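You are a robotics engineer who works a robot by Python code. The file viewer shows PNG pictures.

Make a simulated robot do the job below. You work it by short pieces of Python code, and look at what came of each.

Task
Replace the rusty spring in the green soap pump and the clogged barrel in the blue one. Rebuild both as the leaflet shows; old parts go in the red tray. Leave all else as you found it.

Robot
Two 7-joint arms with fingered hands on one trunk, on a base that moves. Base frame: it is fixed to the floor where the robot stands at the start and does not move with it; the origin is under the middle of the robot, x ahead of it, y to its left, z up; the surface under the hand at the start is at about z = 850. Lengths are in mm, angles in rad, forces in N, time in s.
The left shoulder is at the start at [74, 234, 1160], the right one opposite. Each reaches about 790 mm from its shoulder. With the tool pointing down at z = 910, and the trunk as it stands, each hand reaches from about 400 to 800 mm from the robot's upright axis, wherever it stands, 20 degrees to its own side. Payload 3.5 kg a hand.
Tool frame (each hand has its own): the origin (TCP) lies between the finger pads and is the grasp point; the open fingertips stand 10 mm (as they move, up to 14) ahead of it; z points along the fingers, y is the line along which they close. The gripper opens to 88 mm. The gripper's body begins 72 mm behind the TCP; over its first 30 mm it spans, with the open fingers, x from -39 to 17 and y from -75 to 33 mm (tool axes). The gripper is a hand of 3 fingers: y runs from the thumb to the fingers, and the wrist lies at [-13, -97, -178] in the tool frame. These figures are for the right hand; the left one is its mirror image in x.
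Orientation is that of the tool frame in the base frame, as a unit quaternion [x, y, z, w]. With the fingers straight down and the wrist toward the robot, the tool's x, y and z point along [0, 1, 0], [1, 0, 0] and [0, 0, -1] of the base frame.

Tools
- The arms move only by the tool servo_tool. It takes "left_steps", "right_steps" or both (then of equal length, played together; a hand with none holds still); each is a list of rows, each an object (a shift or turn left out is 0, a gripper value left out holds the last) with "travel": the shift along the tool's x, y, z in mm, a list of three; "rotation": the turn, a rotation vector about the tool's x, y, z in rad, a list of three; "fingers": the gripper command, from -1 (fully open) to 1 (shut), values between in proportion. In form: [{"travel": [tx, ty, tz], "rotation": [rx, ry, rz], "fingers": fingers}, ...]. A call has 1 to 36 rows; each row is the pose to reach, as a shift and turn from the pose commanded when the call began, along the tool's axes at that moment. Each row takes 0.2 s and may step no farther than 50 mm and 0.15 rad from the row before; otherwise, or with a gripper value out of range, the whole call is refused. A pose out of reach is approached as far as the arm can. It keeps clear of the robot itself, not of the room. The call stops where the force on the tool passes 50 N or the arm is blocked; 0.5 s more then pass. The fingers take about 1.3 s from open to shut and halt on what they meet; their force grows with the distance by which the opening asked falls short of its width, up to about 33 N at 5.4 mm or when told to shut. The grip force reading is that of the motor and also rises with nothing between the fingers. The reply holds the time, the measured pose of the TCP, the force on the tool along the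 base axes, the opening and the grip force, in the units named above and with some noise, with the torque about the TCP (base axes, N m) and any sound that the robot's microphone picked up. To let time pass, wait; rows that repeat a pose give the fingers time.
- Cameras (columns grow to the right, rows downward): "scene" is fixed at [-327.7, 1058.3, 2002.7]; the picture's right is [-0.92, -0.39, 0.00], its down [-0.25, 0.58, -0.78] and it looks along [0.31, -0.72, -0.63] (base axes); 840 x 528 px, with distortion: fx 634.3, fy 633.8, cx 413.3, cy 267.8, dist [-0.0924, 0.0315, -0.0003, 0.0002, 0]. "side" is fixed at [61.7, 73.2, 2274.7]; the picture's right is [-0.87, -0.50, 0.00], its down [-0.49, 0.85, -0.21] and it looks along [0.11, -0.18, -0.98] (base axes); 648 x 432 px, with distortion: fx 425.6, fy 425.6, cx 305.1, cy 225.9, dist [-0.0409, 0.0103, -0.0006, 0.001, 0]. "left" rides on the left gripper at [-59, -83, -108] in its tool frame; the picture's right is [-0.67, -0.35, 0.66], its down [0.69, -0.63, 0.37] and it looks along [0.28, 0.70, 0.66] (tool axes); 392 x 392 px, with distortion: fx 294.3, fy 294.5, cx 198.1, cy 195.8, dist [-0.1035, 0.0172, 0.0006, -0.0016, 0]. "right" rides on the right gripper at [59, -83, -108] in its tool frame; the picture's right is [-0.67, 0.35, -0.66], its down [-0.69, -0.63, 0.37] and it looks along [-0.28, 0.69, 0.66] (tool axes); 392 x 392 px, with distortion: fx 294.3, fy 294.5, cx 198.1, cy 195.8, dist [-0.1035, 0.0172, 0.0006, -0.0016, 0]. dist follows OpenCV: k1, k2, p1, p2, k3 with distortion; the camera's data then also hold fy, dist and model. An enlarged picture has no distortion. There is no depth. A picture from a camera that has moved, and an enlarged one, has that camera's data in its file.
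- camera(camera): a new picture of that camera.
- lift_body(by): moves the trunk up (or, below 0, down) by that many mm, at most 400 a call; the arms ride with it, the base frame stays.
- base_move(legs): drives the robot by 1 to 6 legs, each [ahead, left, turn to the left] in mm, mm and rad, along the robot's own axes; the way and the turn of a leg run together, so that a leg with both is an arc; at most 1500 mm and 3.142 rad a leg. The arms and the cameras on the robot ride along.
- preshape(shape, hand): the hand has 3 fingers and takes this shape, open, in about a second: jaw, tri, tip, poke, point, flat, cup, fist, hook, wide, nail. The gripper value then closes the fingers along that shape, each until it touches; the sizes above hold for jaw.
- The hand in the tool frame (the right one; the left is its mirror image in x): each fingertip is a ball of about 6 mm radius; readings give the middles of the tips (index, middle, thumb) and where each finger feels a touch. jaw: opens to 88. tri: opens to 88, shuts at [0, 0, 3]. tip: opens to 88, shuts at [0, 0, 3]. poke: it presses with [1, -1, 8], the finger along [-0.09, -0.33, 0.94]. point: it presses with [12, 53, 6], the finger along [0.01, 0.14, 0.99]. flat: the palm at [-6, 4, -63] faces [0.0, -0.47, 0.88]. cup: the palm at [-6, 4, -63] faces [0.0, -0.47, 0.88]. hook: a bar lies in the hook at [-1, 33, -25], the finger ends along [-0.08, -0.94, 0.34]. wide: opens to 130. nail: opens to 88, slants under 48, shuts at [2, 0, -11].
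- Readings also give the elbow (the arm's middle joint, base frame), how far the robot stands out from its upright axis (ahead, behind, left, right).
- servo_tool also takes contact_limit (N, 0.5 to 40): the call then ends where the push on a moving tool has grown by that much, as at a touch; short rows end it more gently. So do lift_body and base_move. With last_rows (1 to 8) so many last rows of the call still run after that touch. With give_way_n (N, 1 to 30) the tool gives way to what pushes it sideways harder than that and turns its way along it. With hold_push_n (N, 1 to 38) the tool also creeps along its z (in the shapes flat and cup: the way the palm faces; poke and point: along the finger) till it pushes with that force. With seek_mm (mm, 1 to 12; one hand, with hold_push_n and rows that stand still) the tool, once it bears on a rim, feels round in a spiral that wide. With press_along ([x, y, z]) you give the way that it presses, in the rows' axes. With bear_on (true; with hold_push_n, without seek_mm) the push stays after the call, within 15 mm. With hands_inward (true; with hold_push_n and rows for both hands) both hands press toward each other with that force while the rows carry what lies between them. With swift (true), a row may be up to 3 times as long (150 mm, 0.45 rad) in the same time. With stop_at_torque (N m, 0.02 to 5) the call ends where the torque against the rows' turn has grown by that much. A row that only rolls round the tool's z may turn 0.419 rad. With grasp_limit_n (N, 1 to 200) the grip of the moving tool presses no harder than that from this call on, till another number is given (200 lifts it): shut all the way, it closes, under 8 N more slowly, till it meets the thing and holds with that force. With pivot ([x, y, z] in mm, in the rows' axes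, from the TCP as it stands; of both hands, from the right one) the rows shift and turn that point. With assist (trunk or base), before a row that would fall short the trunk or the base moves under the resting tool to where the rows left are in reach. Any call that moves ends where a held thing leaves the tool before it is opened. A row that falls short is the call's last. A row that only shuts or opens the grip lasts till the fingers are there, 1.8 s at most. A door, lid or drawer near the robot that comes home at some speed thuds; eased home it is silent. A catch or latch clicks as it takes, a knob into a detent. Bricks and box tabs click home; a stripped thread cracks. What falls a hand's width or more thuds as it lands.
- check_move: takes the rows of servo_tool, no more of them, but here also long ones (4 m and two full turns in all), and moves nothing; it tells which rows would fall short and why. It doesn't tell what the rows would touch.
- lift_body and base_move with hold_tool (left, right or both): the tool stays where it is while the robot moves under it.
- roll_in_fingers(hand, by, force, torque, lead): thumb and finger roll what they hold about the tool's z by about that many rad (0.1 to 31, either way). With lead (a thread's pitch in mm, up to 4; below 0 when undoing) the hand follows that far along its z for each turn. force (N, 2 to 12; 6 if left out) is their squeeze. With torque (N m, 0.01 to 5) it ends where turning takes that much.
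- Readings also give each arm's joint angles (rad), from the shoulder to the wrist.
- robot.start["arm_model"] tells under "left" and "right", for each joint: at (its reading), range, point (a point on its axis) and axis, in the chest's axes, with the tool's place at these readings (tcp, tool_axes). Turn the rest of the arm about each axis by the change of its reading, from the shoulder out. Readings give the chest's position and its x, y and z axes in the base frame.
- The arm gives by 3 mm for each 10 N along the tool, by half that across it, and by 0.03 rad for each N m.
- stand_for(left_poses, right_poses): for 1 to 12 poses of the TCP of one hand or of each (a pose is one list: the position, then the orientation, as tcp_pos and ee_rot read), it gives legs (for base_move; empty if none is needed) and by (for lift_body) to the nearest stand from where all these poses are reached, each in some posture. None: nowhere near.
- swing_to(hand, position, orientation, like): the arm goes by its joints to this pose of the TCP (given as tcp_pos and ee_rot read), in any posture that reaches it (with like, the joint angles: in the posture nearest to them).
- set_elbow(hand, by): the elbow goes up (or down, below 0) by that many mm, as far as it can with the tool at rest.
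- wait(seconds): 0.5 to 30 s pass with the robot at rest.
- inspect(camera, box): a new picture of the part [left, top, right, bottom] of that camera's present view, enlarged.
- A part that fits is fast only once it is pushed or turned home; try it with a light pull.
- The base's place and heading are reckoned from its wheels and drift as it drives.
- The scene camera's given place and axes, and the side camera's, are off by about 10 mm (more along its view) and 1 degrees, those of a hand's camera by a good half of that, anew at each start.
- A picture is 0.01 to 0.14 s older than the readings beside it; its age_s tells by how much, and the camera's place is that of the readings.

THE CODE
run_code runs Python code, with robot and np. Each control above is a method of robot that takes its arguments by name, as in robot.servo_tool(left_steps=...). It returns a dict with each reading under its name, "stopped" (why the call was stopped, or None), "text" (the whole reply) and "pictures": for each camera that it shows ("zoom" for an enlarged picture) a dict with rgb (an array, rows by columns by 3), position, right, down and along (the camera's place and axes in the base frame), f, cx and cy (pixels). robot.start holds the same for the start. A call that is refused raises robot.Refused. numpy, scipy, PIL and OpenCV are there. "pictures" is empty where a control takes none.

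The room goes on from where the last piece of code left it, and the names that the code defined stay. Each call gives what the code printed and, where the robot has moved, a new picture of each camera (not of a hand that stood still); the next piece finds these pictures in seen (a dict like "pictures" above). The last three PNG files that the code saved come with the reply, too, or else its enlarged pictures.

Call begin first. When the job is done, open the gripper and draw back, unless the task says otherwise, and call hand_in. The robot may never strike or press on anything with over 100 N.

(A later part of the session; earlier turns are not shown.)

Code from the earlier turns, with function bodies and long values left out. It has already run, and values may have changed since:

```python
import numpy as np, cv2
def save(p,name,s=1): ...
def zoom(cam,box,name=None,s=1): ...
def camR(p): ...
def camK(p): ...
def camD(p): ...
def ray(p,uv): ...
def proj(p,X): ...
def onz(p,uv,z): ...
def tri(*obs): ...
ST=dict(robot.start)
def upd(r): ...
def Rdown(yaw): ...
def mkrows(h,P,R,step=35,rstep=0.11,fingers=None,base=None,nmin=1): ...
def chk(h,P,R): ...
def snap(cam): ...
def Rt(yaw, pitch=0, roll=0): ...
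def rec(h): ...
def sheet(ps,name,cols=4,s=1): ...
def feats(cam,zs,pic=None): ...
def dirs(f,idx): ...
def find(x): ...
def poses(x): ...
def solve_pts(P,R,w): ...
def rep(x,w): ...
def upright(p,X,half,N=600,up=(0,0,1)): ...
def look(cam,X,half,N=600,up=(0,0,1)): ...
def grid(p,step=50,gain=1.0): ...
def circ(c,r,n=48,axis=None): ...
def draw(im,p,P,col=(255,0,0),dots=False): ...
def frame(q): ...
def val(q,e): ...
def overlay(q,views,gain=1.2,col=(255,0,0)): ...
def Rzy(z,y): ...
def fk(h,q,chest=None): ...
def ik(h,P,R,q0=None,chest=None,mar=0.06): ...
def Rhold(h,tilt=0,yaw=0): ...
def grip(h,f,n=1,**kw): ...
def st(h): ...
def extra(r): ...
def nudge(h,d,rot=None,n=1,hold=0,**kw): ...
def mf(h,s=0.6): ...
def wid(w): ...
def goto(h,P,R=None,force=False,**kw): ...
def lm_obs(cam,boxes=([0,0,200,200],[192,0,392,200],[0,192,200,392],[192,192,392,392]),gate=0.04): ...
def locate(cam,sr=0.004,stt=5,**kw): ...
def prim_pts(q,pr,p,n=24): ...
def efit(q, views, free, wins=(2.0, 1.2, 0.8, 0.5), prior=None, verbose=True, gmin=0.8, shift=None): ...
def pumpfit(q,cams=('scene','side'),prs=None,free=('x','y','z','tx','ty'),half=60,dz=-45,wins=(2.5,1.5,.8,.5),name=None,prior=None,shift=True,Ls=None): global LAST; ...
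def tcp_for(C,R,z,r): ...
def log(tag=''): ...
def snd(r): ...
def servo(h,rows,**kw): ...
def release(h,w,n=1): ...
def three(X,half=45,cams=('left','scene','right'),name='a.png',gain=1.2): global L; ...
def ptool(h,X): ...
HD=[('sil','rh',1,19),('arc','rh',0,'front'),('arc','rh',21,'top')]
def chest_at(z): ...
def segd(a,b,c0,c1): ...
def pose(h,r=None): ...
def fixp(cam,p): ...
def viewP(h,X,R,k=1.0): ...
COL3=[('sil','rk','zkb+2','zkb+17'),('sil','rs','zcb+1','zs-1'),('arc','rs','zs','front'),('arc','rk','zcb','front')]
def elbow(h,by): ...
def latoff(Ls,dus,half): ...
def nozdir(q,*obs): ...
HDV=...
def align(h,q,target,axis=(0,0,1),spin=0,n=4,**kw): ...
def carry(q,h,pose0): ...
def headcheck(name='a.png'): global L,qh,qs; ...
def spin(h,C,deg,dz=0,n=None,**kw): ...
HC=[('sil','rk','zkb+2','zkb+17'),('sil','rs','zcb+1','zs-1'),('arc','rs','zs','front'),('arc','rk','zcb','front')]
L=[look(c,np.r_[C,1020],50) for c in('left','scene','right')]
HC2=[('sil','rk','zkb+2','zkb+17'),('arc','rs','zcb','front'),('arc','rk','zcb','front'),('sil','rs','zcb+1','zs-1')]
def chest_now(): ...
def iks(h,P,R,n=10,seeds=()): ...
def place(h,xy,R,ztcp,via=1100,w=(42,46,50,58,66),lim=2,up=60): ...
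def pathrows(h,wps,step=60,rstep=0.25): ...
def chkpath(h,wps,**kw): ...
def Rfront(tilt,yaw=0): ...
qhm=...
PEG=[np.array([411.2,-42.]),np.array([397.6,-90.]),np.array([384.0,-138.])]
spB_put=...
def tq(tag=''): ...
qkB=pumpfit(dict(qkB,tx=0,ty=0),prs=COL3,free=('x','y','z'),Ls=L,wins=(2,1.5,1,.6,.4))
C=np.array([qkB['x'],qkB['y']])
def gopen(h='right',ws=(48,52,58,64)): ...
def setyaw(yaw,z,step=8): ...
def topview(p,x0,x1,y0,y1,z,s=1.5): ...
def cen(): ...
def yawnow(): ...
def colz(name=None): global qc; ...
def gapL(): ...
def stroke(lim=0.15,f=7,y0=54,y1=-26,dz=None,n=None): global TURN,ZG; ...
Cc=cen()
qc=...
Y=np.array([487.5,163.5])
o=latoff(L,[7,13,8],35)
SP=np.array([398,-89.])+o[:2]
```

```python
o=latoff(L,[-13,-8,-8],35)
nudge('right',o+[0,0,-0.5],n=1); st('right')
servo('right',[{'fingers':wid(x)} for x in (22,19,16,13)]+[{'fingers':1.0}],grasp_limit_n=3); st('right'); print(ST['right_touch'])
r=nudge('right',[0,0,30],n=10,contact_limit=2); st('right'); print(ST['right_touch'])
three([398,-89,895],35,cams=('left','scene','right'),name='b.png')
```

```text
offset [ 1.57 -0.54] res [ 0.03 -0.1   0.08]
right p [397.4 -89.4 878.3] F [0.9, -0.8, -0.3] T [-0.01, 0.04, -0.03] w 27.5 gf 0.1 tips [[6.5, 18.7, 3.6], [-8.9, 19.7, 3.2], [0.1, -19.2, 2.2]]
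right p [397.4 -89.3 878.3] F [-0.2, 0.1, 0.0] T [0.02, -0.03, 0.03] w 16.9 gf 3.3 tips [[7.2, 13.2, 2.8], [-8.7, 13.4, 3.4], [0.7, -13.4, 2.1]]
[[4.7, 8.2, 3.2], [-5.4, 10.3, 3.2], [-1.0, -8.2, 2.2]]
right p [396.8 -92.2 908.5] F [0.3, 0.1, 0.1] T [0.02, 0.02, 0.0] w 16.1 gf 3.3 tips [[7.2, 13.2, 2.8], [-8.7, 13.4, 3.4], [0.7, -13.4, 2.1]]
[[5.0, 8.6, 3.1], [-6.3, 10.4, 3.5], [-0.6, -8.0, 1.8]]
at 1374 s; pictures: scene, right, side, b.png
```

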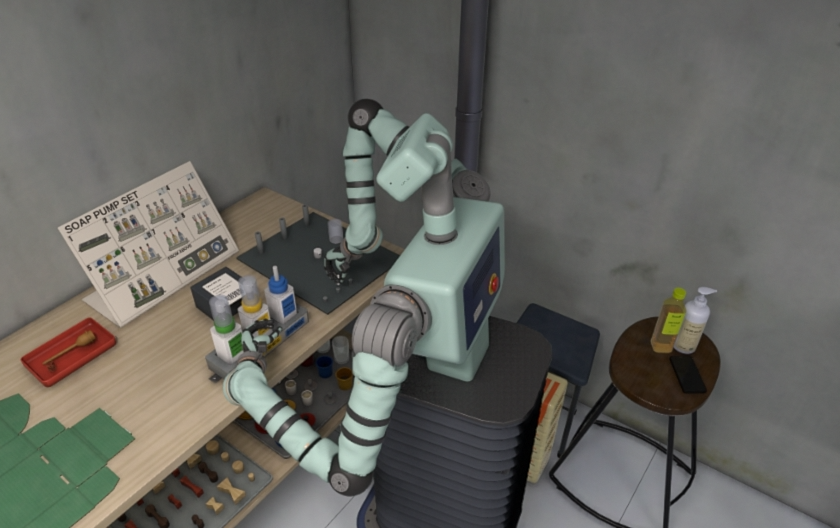

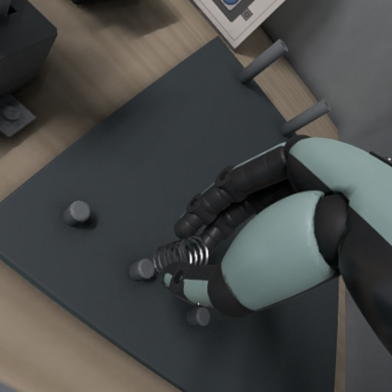

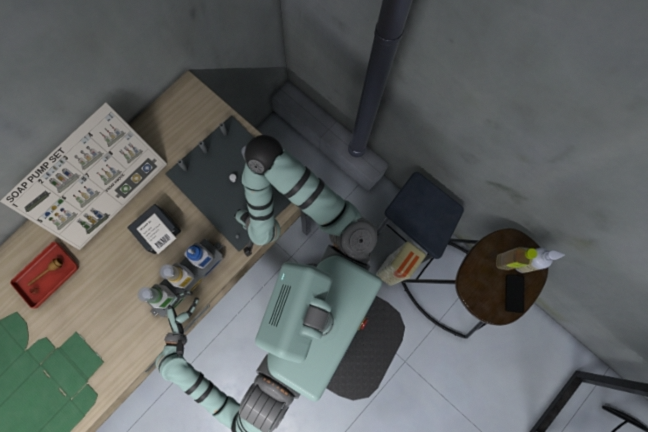

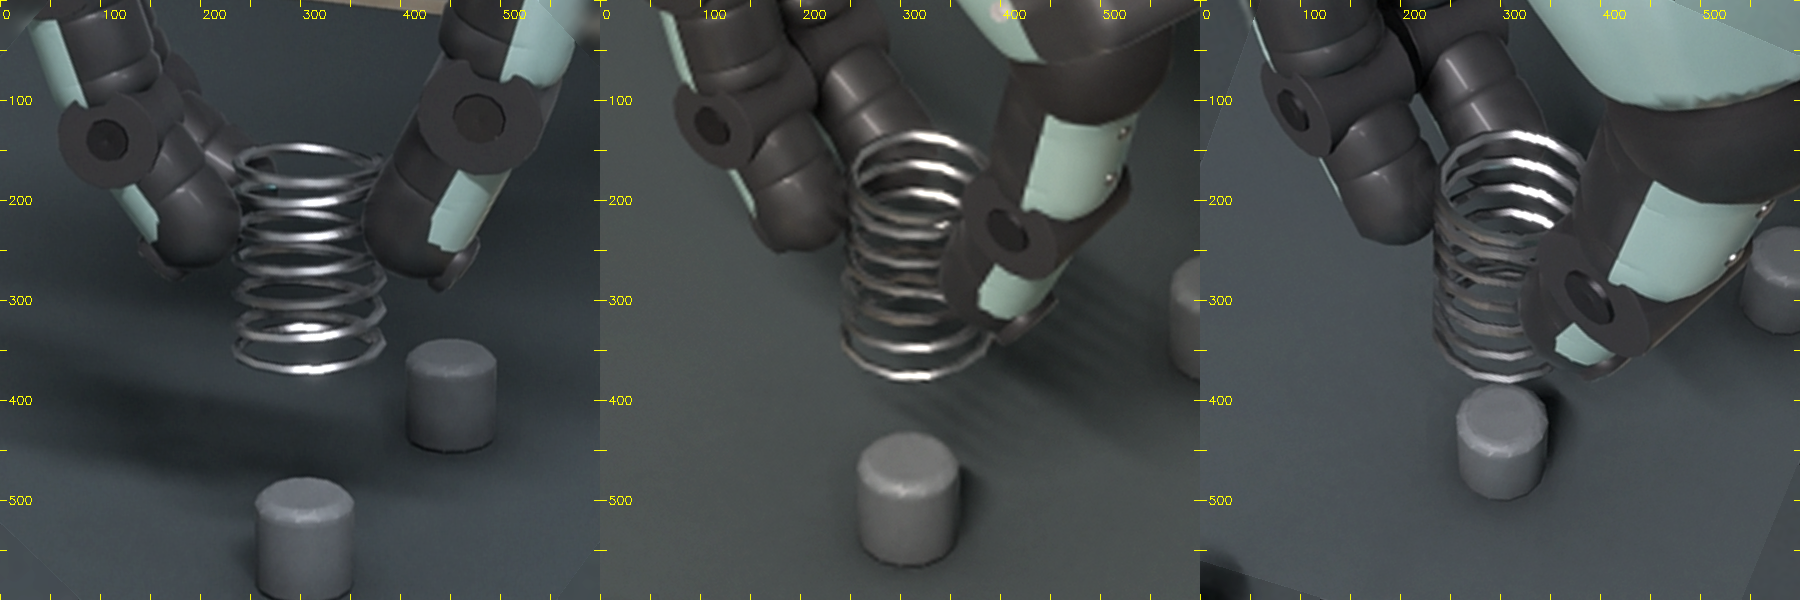

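```python
goto('right',[402,-88,1000],Rt(-15))
goto('right',[430,-60,1095],Rt(-5))
C2=np.array([467.0,77.6])
goto('right',np.r_[C2,1095],Rt(22))
goto('right',np.r_[C2,1073],Rt(22),fix=1,contact_limit=2); st('right'); print(ST['right_touch'])
three(np.r_[C,1052],32,name='b.png')
```

```text
goto err right [1.3 1.7 2.3] [ 0.5   0.1  -0.11]
right p [ 466.6   78.4 1071.6] F [0.3, 0.4, -1.3] T [0.03, 0.02, 0.0] w 16.1 gf 2.8 tips [[7.2, 13.2, 2.8], [-8.7, 13.4, 3.4], [0.7, -13.4, 2.1]]
[[5.3, 8.9, 3.6], [-6.3, 9.5, 3.0], [-1.2, -6.9, 1.7]]
at 1380 s; pictures: scene, right, side, b.png
```

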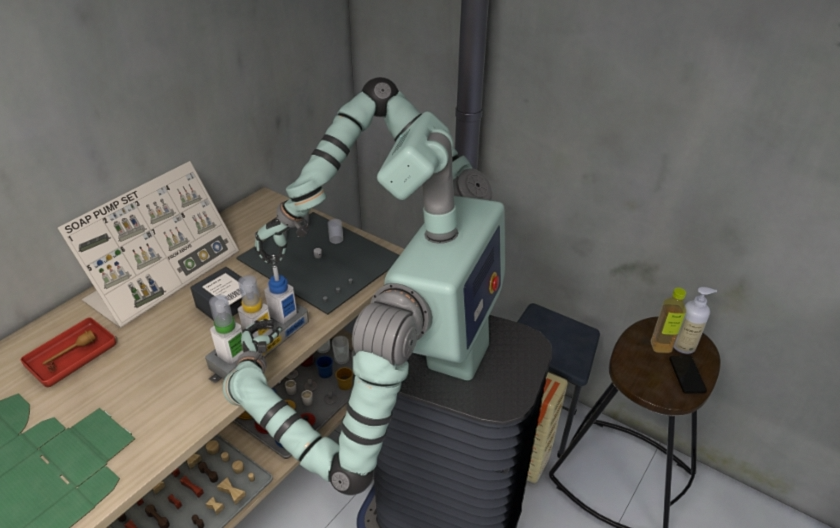

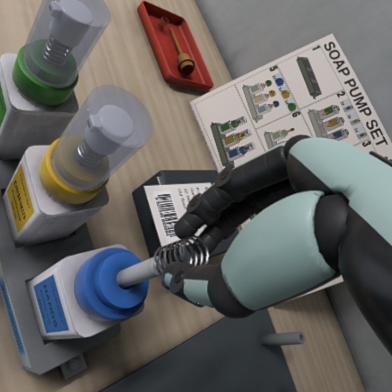

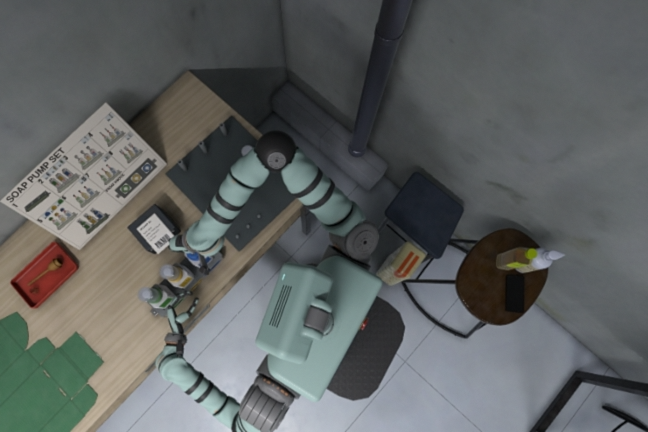

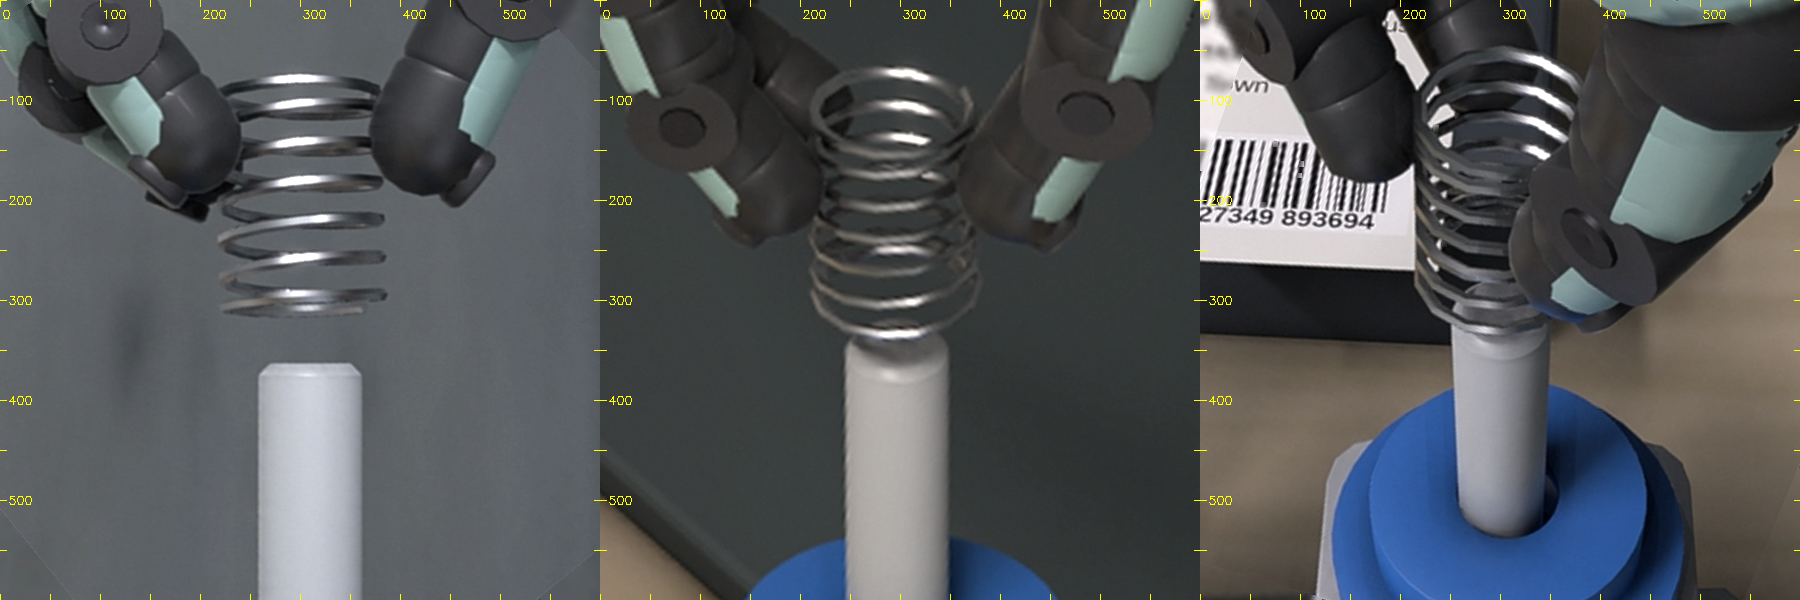

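```python
o=latoff(L,[7,2,3],32)
nudge('right',o+[0,0,-2],n=2,contact_limit=1.5)
r=nudge('right',[0,0,-14],n=12,contact_limit=1.5); log(); st('right')
three(np.r_[C,1040],32,name='a.png')
if not r['stopped']:
    p=pose('right')[0]
    r=nudge('right',[0,0,1026.5-p[2]],n=24,contact_limit=1.5); log(); st('right')
    three(np.r_[C,1022],32,name='b.png')
```

```text
offset [-0.53 -0.12] res [-0.22  0.27 -0.07]
 R [ 465.8   77.  1054.6] [ 0.13 -0.08 -0.33] 16.1 | L [406.1 193.8 967.9] [-0.46  0.63  0.08] 13.3
right p [ 465.8   77.  1054.6] F [-0.3, -0.3, 0.5] T [0.0, -0.01, 0.04] w 16.1 gf 2.6 tips [[7.7, 12.2, 2.9], [-8.7, 13.4, 3.4], [0.7, -13.4, 2.1]]
 R [ 466.9   77.6 1027.7] [-0.07 -0.18 -0.17] 16.1 | L [406.1 193.8 967.9] [0.01 0.11 0.16] 13.3
right p [ 466.9   77.6 1027.7] F [-0.5, 0.7, -0.3] T [-0.01, 0.01, -0.01] w 16.1 gf 2.6 tips [[7.7, 12.2, 2.9], [-8.7, 13.4, 3.4], [0.7, -13.4, 2.1]]
at 1389 s; pictures: scene, right, side, a.png, b.png
```

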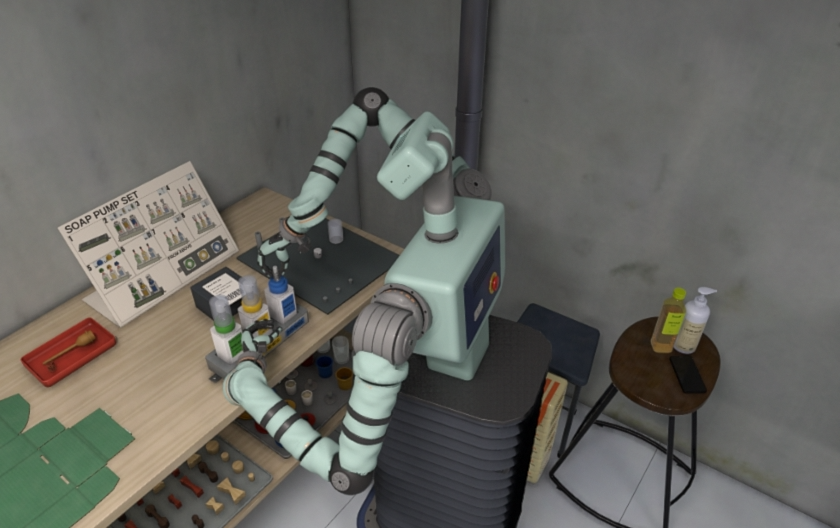

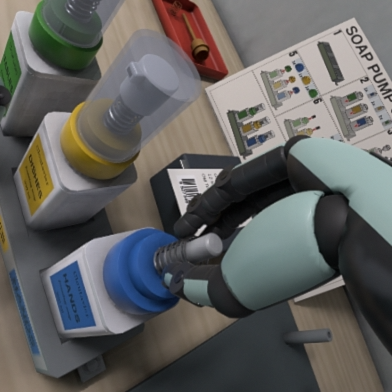

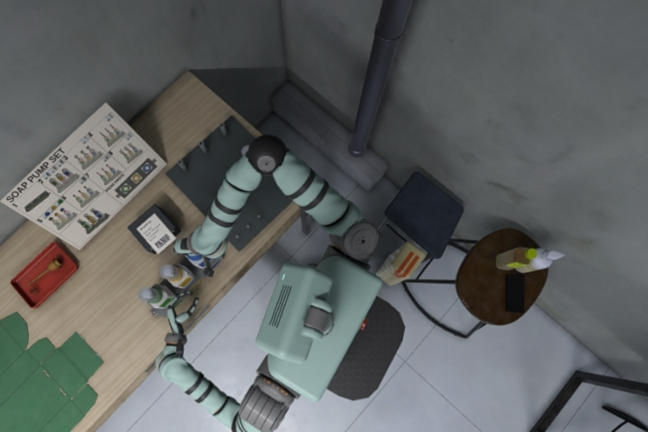

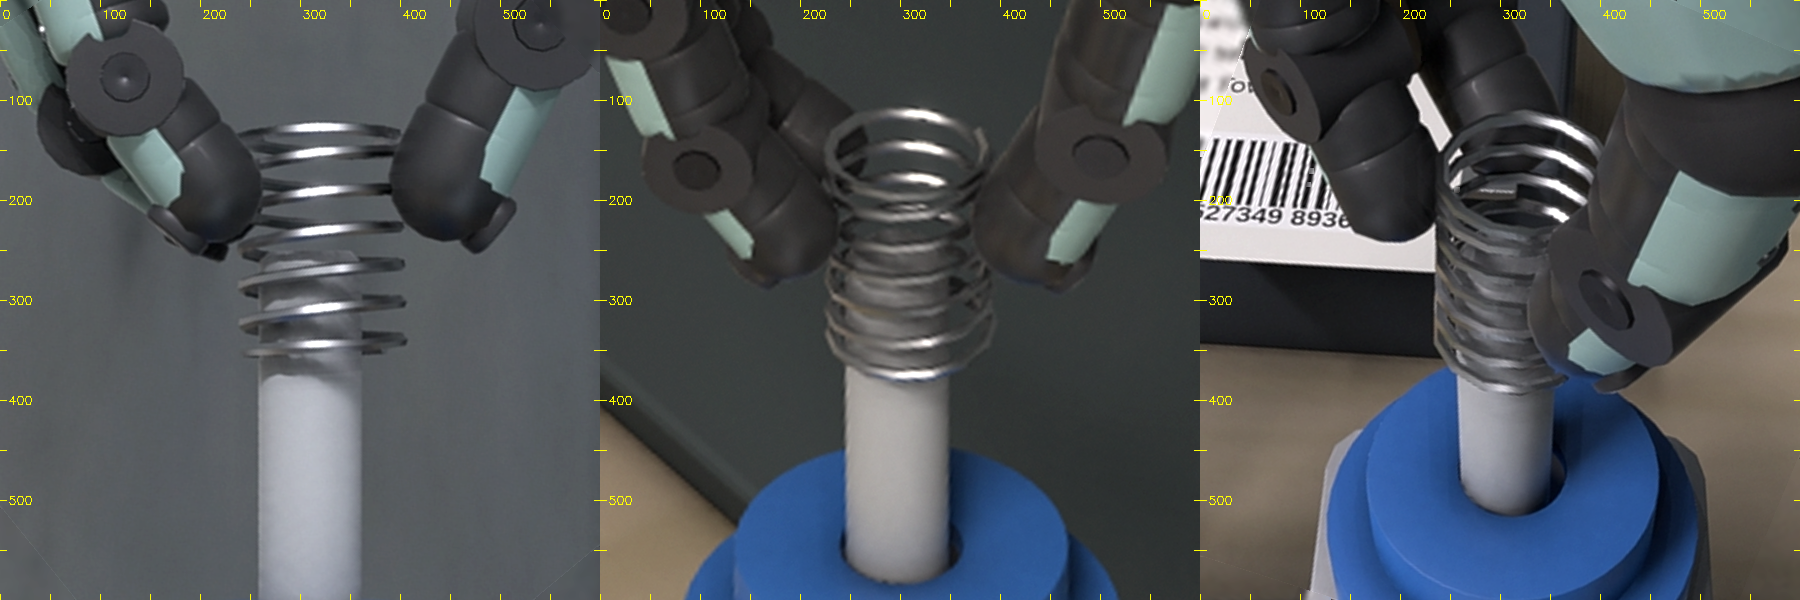

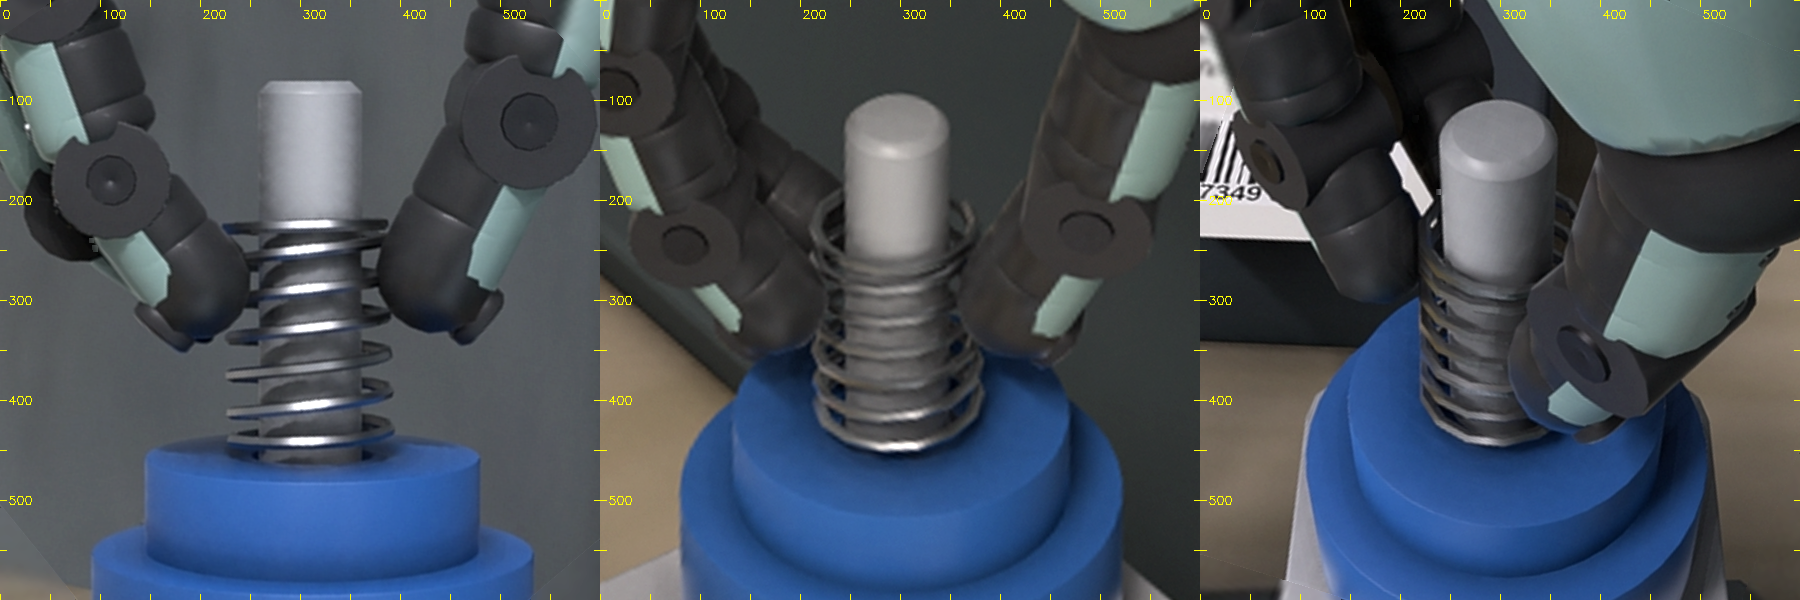

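```python
r=nudge('right',[0,0,-2.5],n=5,contact_limit=1.2); log()
servo('right',[{'fingers':wid(x)} for x in (19,23,28,34,40)])
nudge('right',[0,0,55],n=6,contact_limit=2)
three(np.r_[C,1022],35,name='a.png')
print(qhm); print(HD,HDV,HC,HC2)
goto('right',[520,-180,1060],Rt(15))
goto('right',[533,-211,915],Rt(15),fix=1)
three([533,-211,868],28,cams=('left','scene','side','right'),name='b.png')
sheet([grid(p) for p in L],'b.png',2)
```

```text
> stopped in row 5 (right hand): the force on the tool changed by as much as was asked; the commanded pose now lies on the row's line, as far along as the tool got
 R [ 466.8   77.7 1025.9] [-0.1  -0.08  0.07] 16.1 | L [406.1 193.8 967.9] [-0.19 -0.04  0.09] 13.3
{'x': np.float64(533.2333575703265), 'y': np.float64(-210.70024442167895), 'z': 858.4, 'tx': 0, 'ty': 0, 'rh': 11.53}
[('sil', 'rh', 1, 19), ('arc', 'rh', 0, 'front'), ('arc', 'rh', 21, 'top')] {'left': [('silR', 'rh', 1, 14), ('silL', 'rh', 0.5, 3.5), ('arc', 'rh', 0, 'front')], 'scene': [('arc', 'rh', 0, 'front'), ('arc', 'rh-0.3', 21, 'top'), ('silL', 'rh', 16, 20), ('silR', 'rh', 16, 20)], 'right': [('silL', 'rh', 1, 19), ('arc', 'rh', 0, (-80, -10)), ('arc', 'rh-0.3', 21, (160, 270))]} [('sil', 'rk', 'zkb+2', 'zkb+17'), ('sil', 'rs', 'zcb+1', 'zs-1'), ('arc', 'rs', 'zs', 'front'), ('arc', 'rk', 'zcb', 'front')] [('sil', 'rk', 'zkb+2', 'zkb+17'), ('arc', 'rs', 'zcb', 'front'), ('arc', 'rk', 'zcb', 'front'), ('sil', 'rs', 'zcb+1', 'zs-1')]
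goto err right [-0.9 -2.7 -4.9] [ 0.5  -0.1   0.11]
at 1402 s; pictures: scene, right, side, a.png, b.png
```

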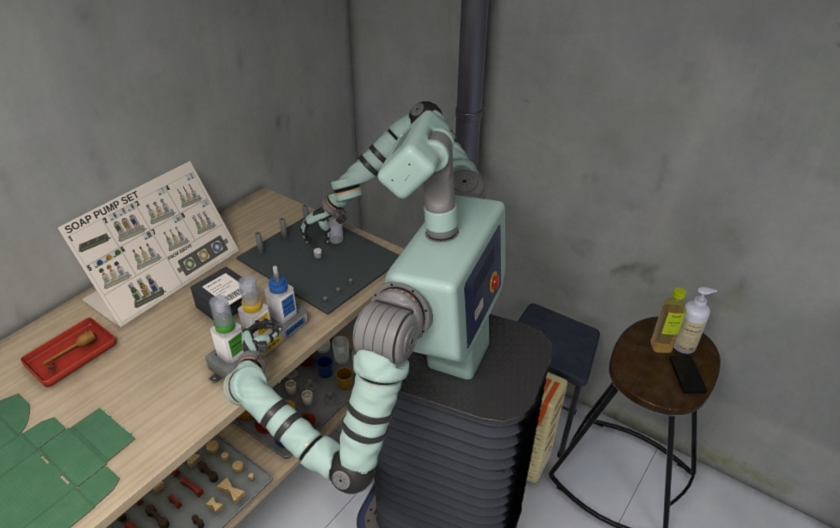

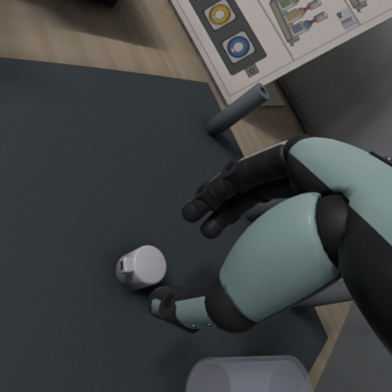

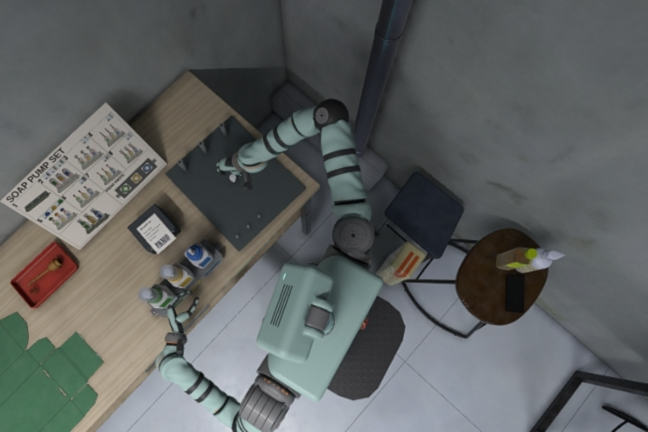

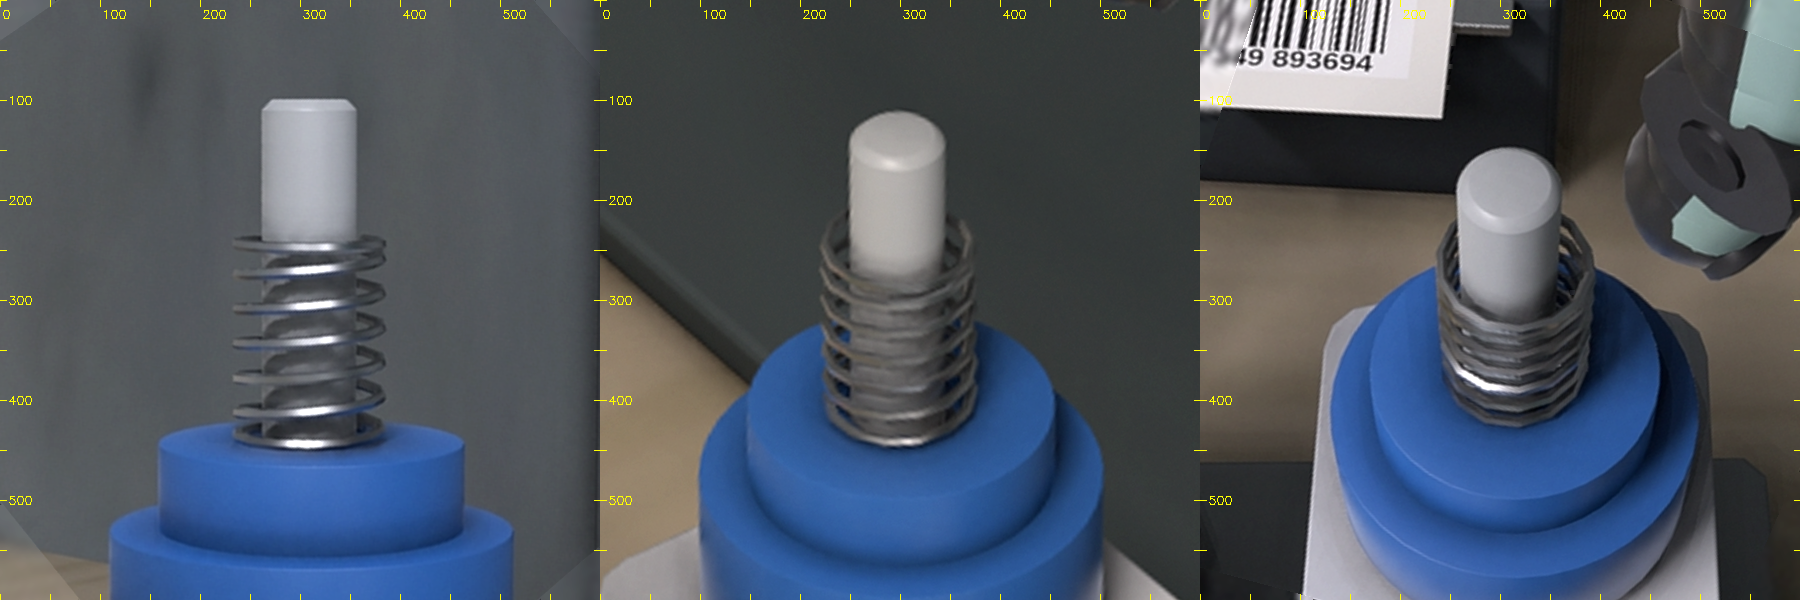

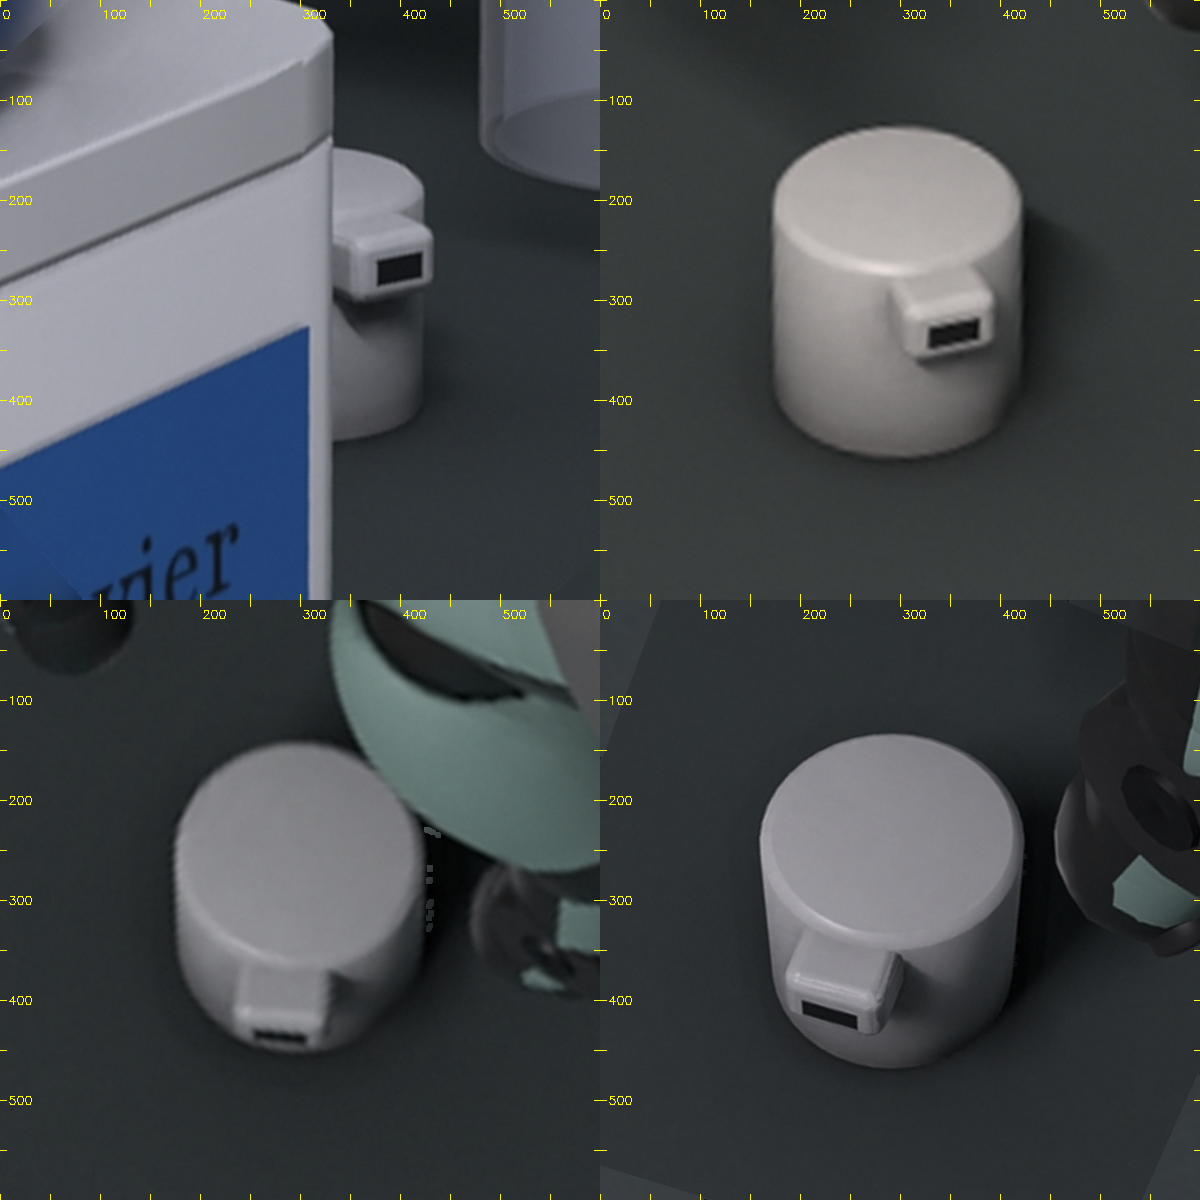

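```python
o=latoff(L,[None,-2,0,-8],28); HM=np.array([533,-211.])+o[:2]
print(nozdir(dict(qhm,x=HM[0],y=HM[1]),(L[1],(353,332)),(L[2],(280,435)),(L[3],(229,413))))
YH=12.7
goto('right',np.r_[HM,888],Rt(YH),fix=1,contact_limit=2,step=8)
goto('right',np.r_[HM,873],Rt(YH),fix=1,contact_limit=2,step=4)
servo('right',[{'fingers':wid(x)} for x in (35,31)]); st('right')
three([533,-211,868],32,cams=('scene','side','right'),name='b.png')
```

```text
offset [-0.37  0.65] res [ 0.13 -0.36  0.25]
nozzle [ 519.48 -200.25  876.27] [0.27 0.57 0.67] r 16.585121761078653 angle 142.4704485862451
142.4704485862451
goto err right [ 2.07  2.05 -1.2 ] [-0.02  0.16 -0.2 ]
right p [ 533.4 -208.7  871.9] F [-0.3, -0.2, 0.2] T [0.0, -0.02, 0.01] w 31.6 gf 0.1 tips [[6.0, 21.5, 3.0], [-7.1, 21.3, 3.6], [0.5, -22.3, 2.9]]
at 1407 s; pictures: scene, right, side, b.png
```

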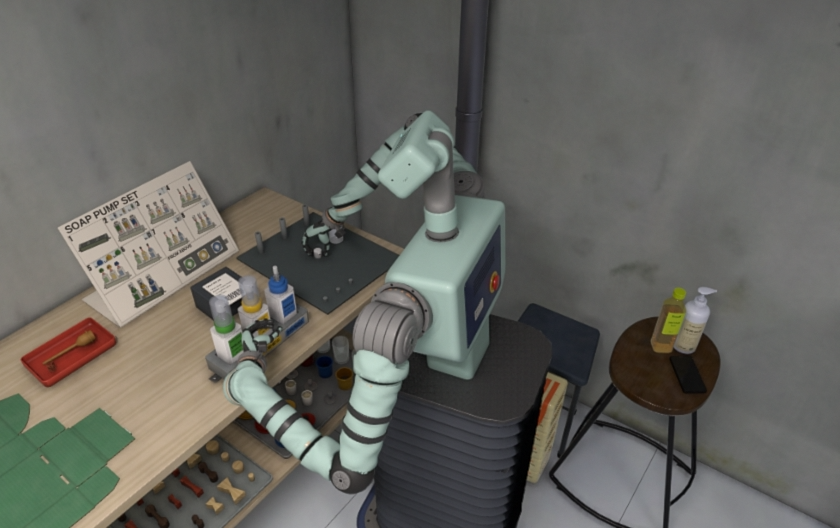

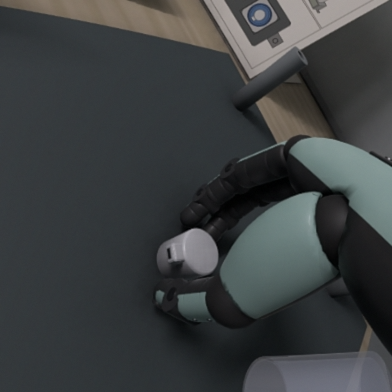

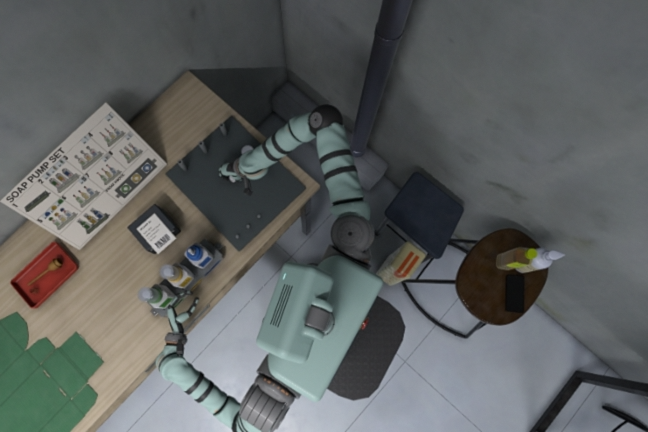

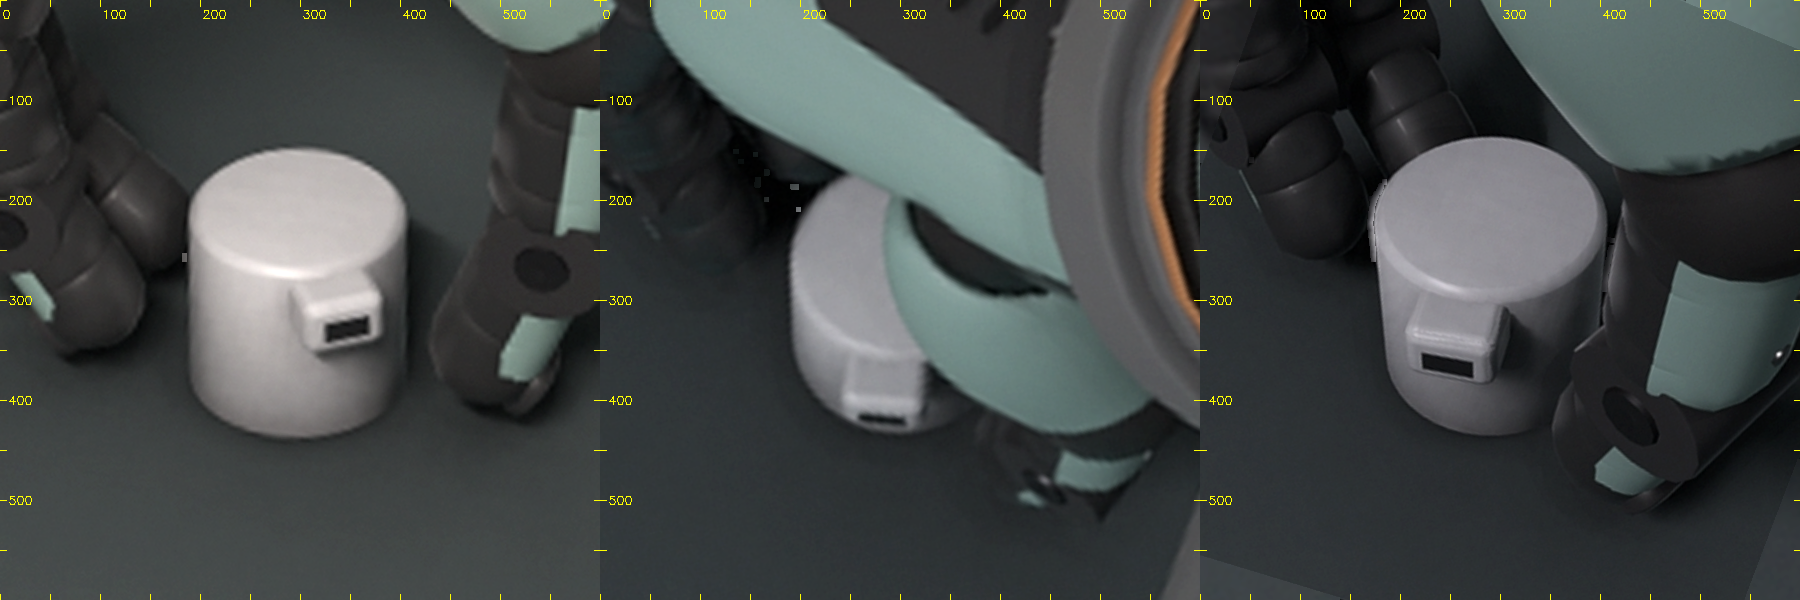

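```python
servo('right',[{'fingers':wid(x)} for x in (27,24,21,18)]+[{'fingers':1.0}],grasp_limit_n=5); st('right'); print(ST['right_touch'])
r=nudge('right',[0,0,30],n=6,contact_limit=2); st('right'); print(ST['right_touch'])
goto('right',[525,-190,1085],Rt(15))
goto('right',np.r_[C2,1090],Rt(37))
goto('right',np.r_[C2,1068],Rt(37),fix=1,contact_limit=2); st('right'); print(ST['right_touch'])
three(np.r_[C,1055],32,name='b.png')
```

```text
right p [ 533.4 -208.7  872. ] F [0.2, 0.5, 1.2] T [0.0, 0.0, -0.01] w 19.1 gf 5.6 tips [[7.2, 14.7, 3.1], [-7.5, 15.4, 3.2], [-0.5, -13.9, 2.2]]
[[6.1, 10.9, 2.9], [-6.3, 12.3, 2.9], [-0.8, -9.5, 2.8]]
right p [ 533.6 -208.3  902.8] F [0.3, 1.2, -0.1] T [0.0, -0.01, -0.01] w 18.1 gf 4.1 tips [[7.2, 14.7, 3.1], [-7.5, 15.4, 3.2], [1.2, -13.7, 2.2]]
[[4.8, 10.4, 2.9], [-5.9, 10.6, 3.4], [-0.9, -10.9, 2.1]]
goto err right [2.2 1.  0.2] [-0.1   0.05  0.13]
right p [ 465.2   76.8 1069.5] F [-0.6, 0.3, 1.2] T [0.02, 0.01, -0.01] w 17.6 gf 4.8 tips [[7.6, 14.2, 3.4], [-7.4, 15.4, 3.2], [-0.6, -13.5, 1.8]]
[[4.9, 9.8, 2.7], [-6.2, 11.5, 3.0], [-1.2, -9.7, 1.6]]
at 1417 s; pictures: scene, right, side, b.png
```

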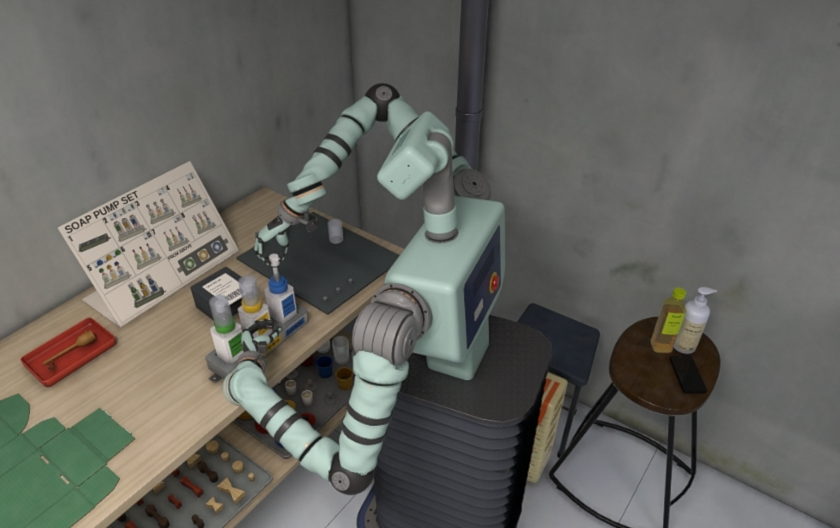

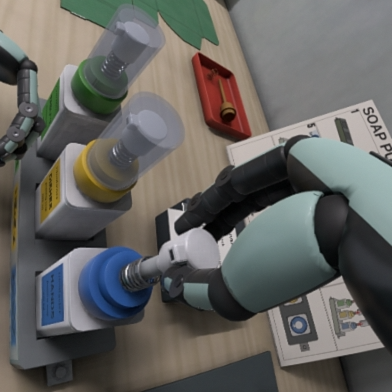

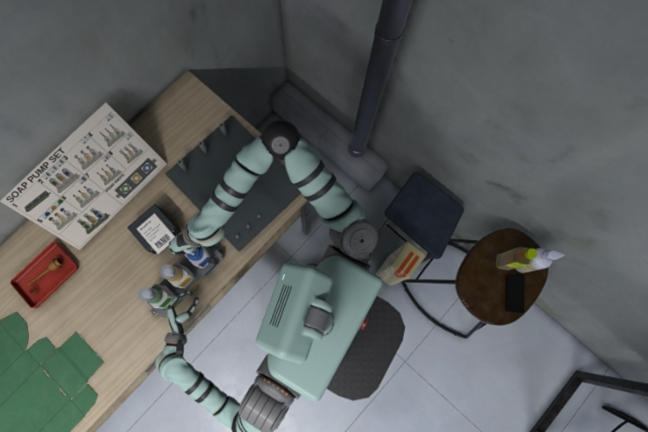

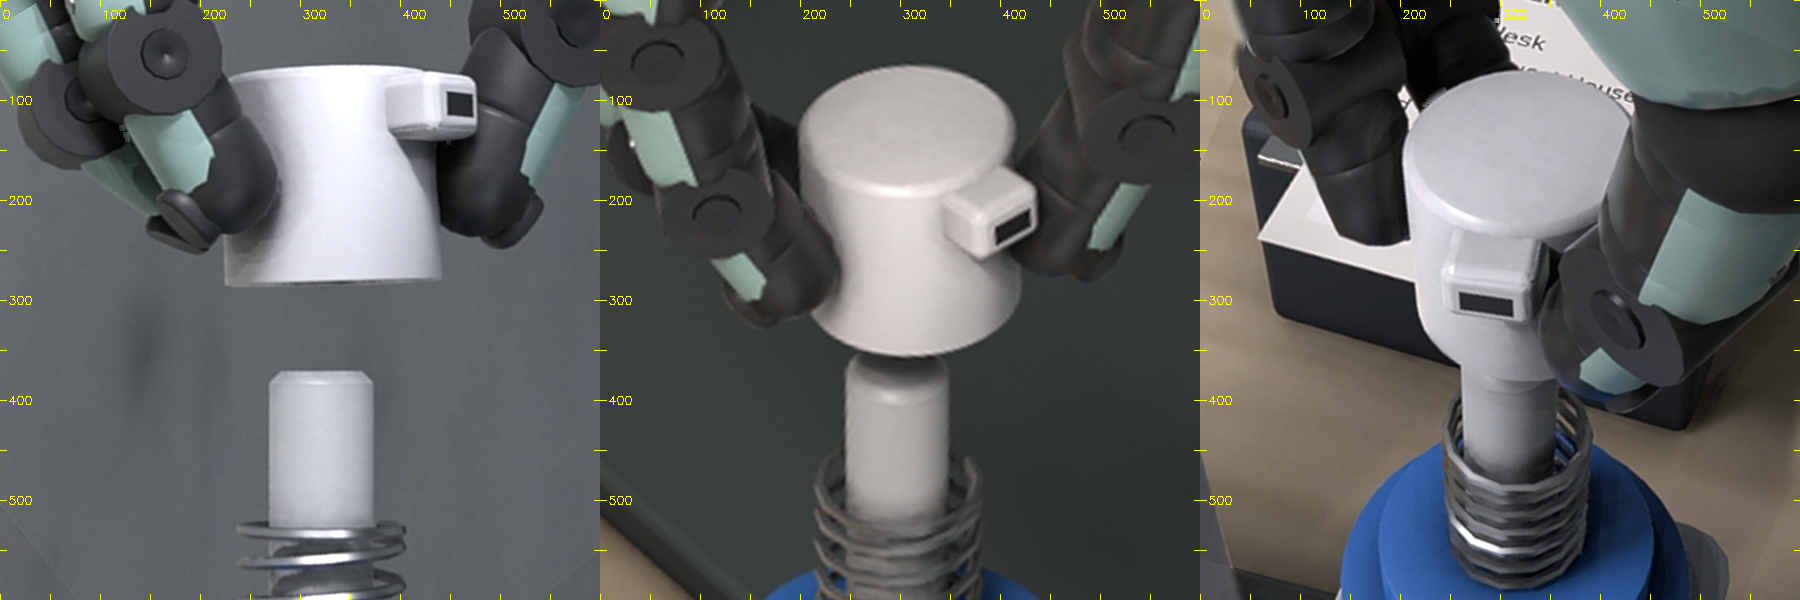

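```python
grip('right',1.0,n=3,grasp_limit_n=10); st('right'); print(ST['right_touch'])
three(np.r_[C,1055],32,name='b.png'); LH=L
LB=[look('scene',np.r_[C+[-27,6],935],50),look('right',np.r_[C+[-27,6],935],50),look('side',np.r_[C+[-27,6],935],50)]
sheet([grid(p) for p in LB],'a.png',3)
```

```text
right p [ 465.2   76.8 1069.5] F [0.5, 0.2, -0.5] T [-0.02, 0.0, -0.02] w 17.2 gf 10.2 tips [[7.1, 13.3, 2.9], [-7.4, 15.4, 3.2], [0.9, -13.9, 2.3]]
[[5.8, 8.8, 2.9], [-7.6, 10.3, 2.5], [-1.4, -10.5, 1.4]]
at 1417 s; pictures: scene, side, b.png, a.png
```

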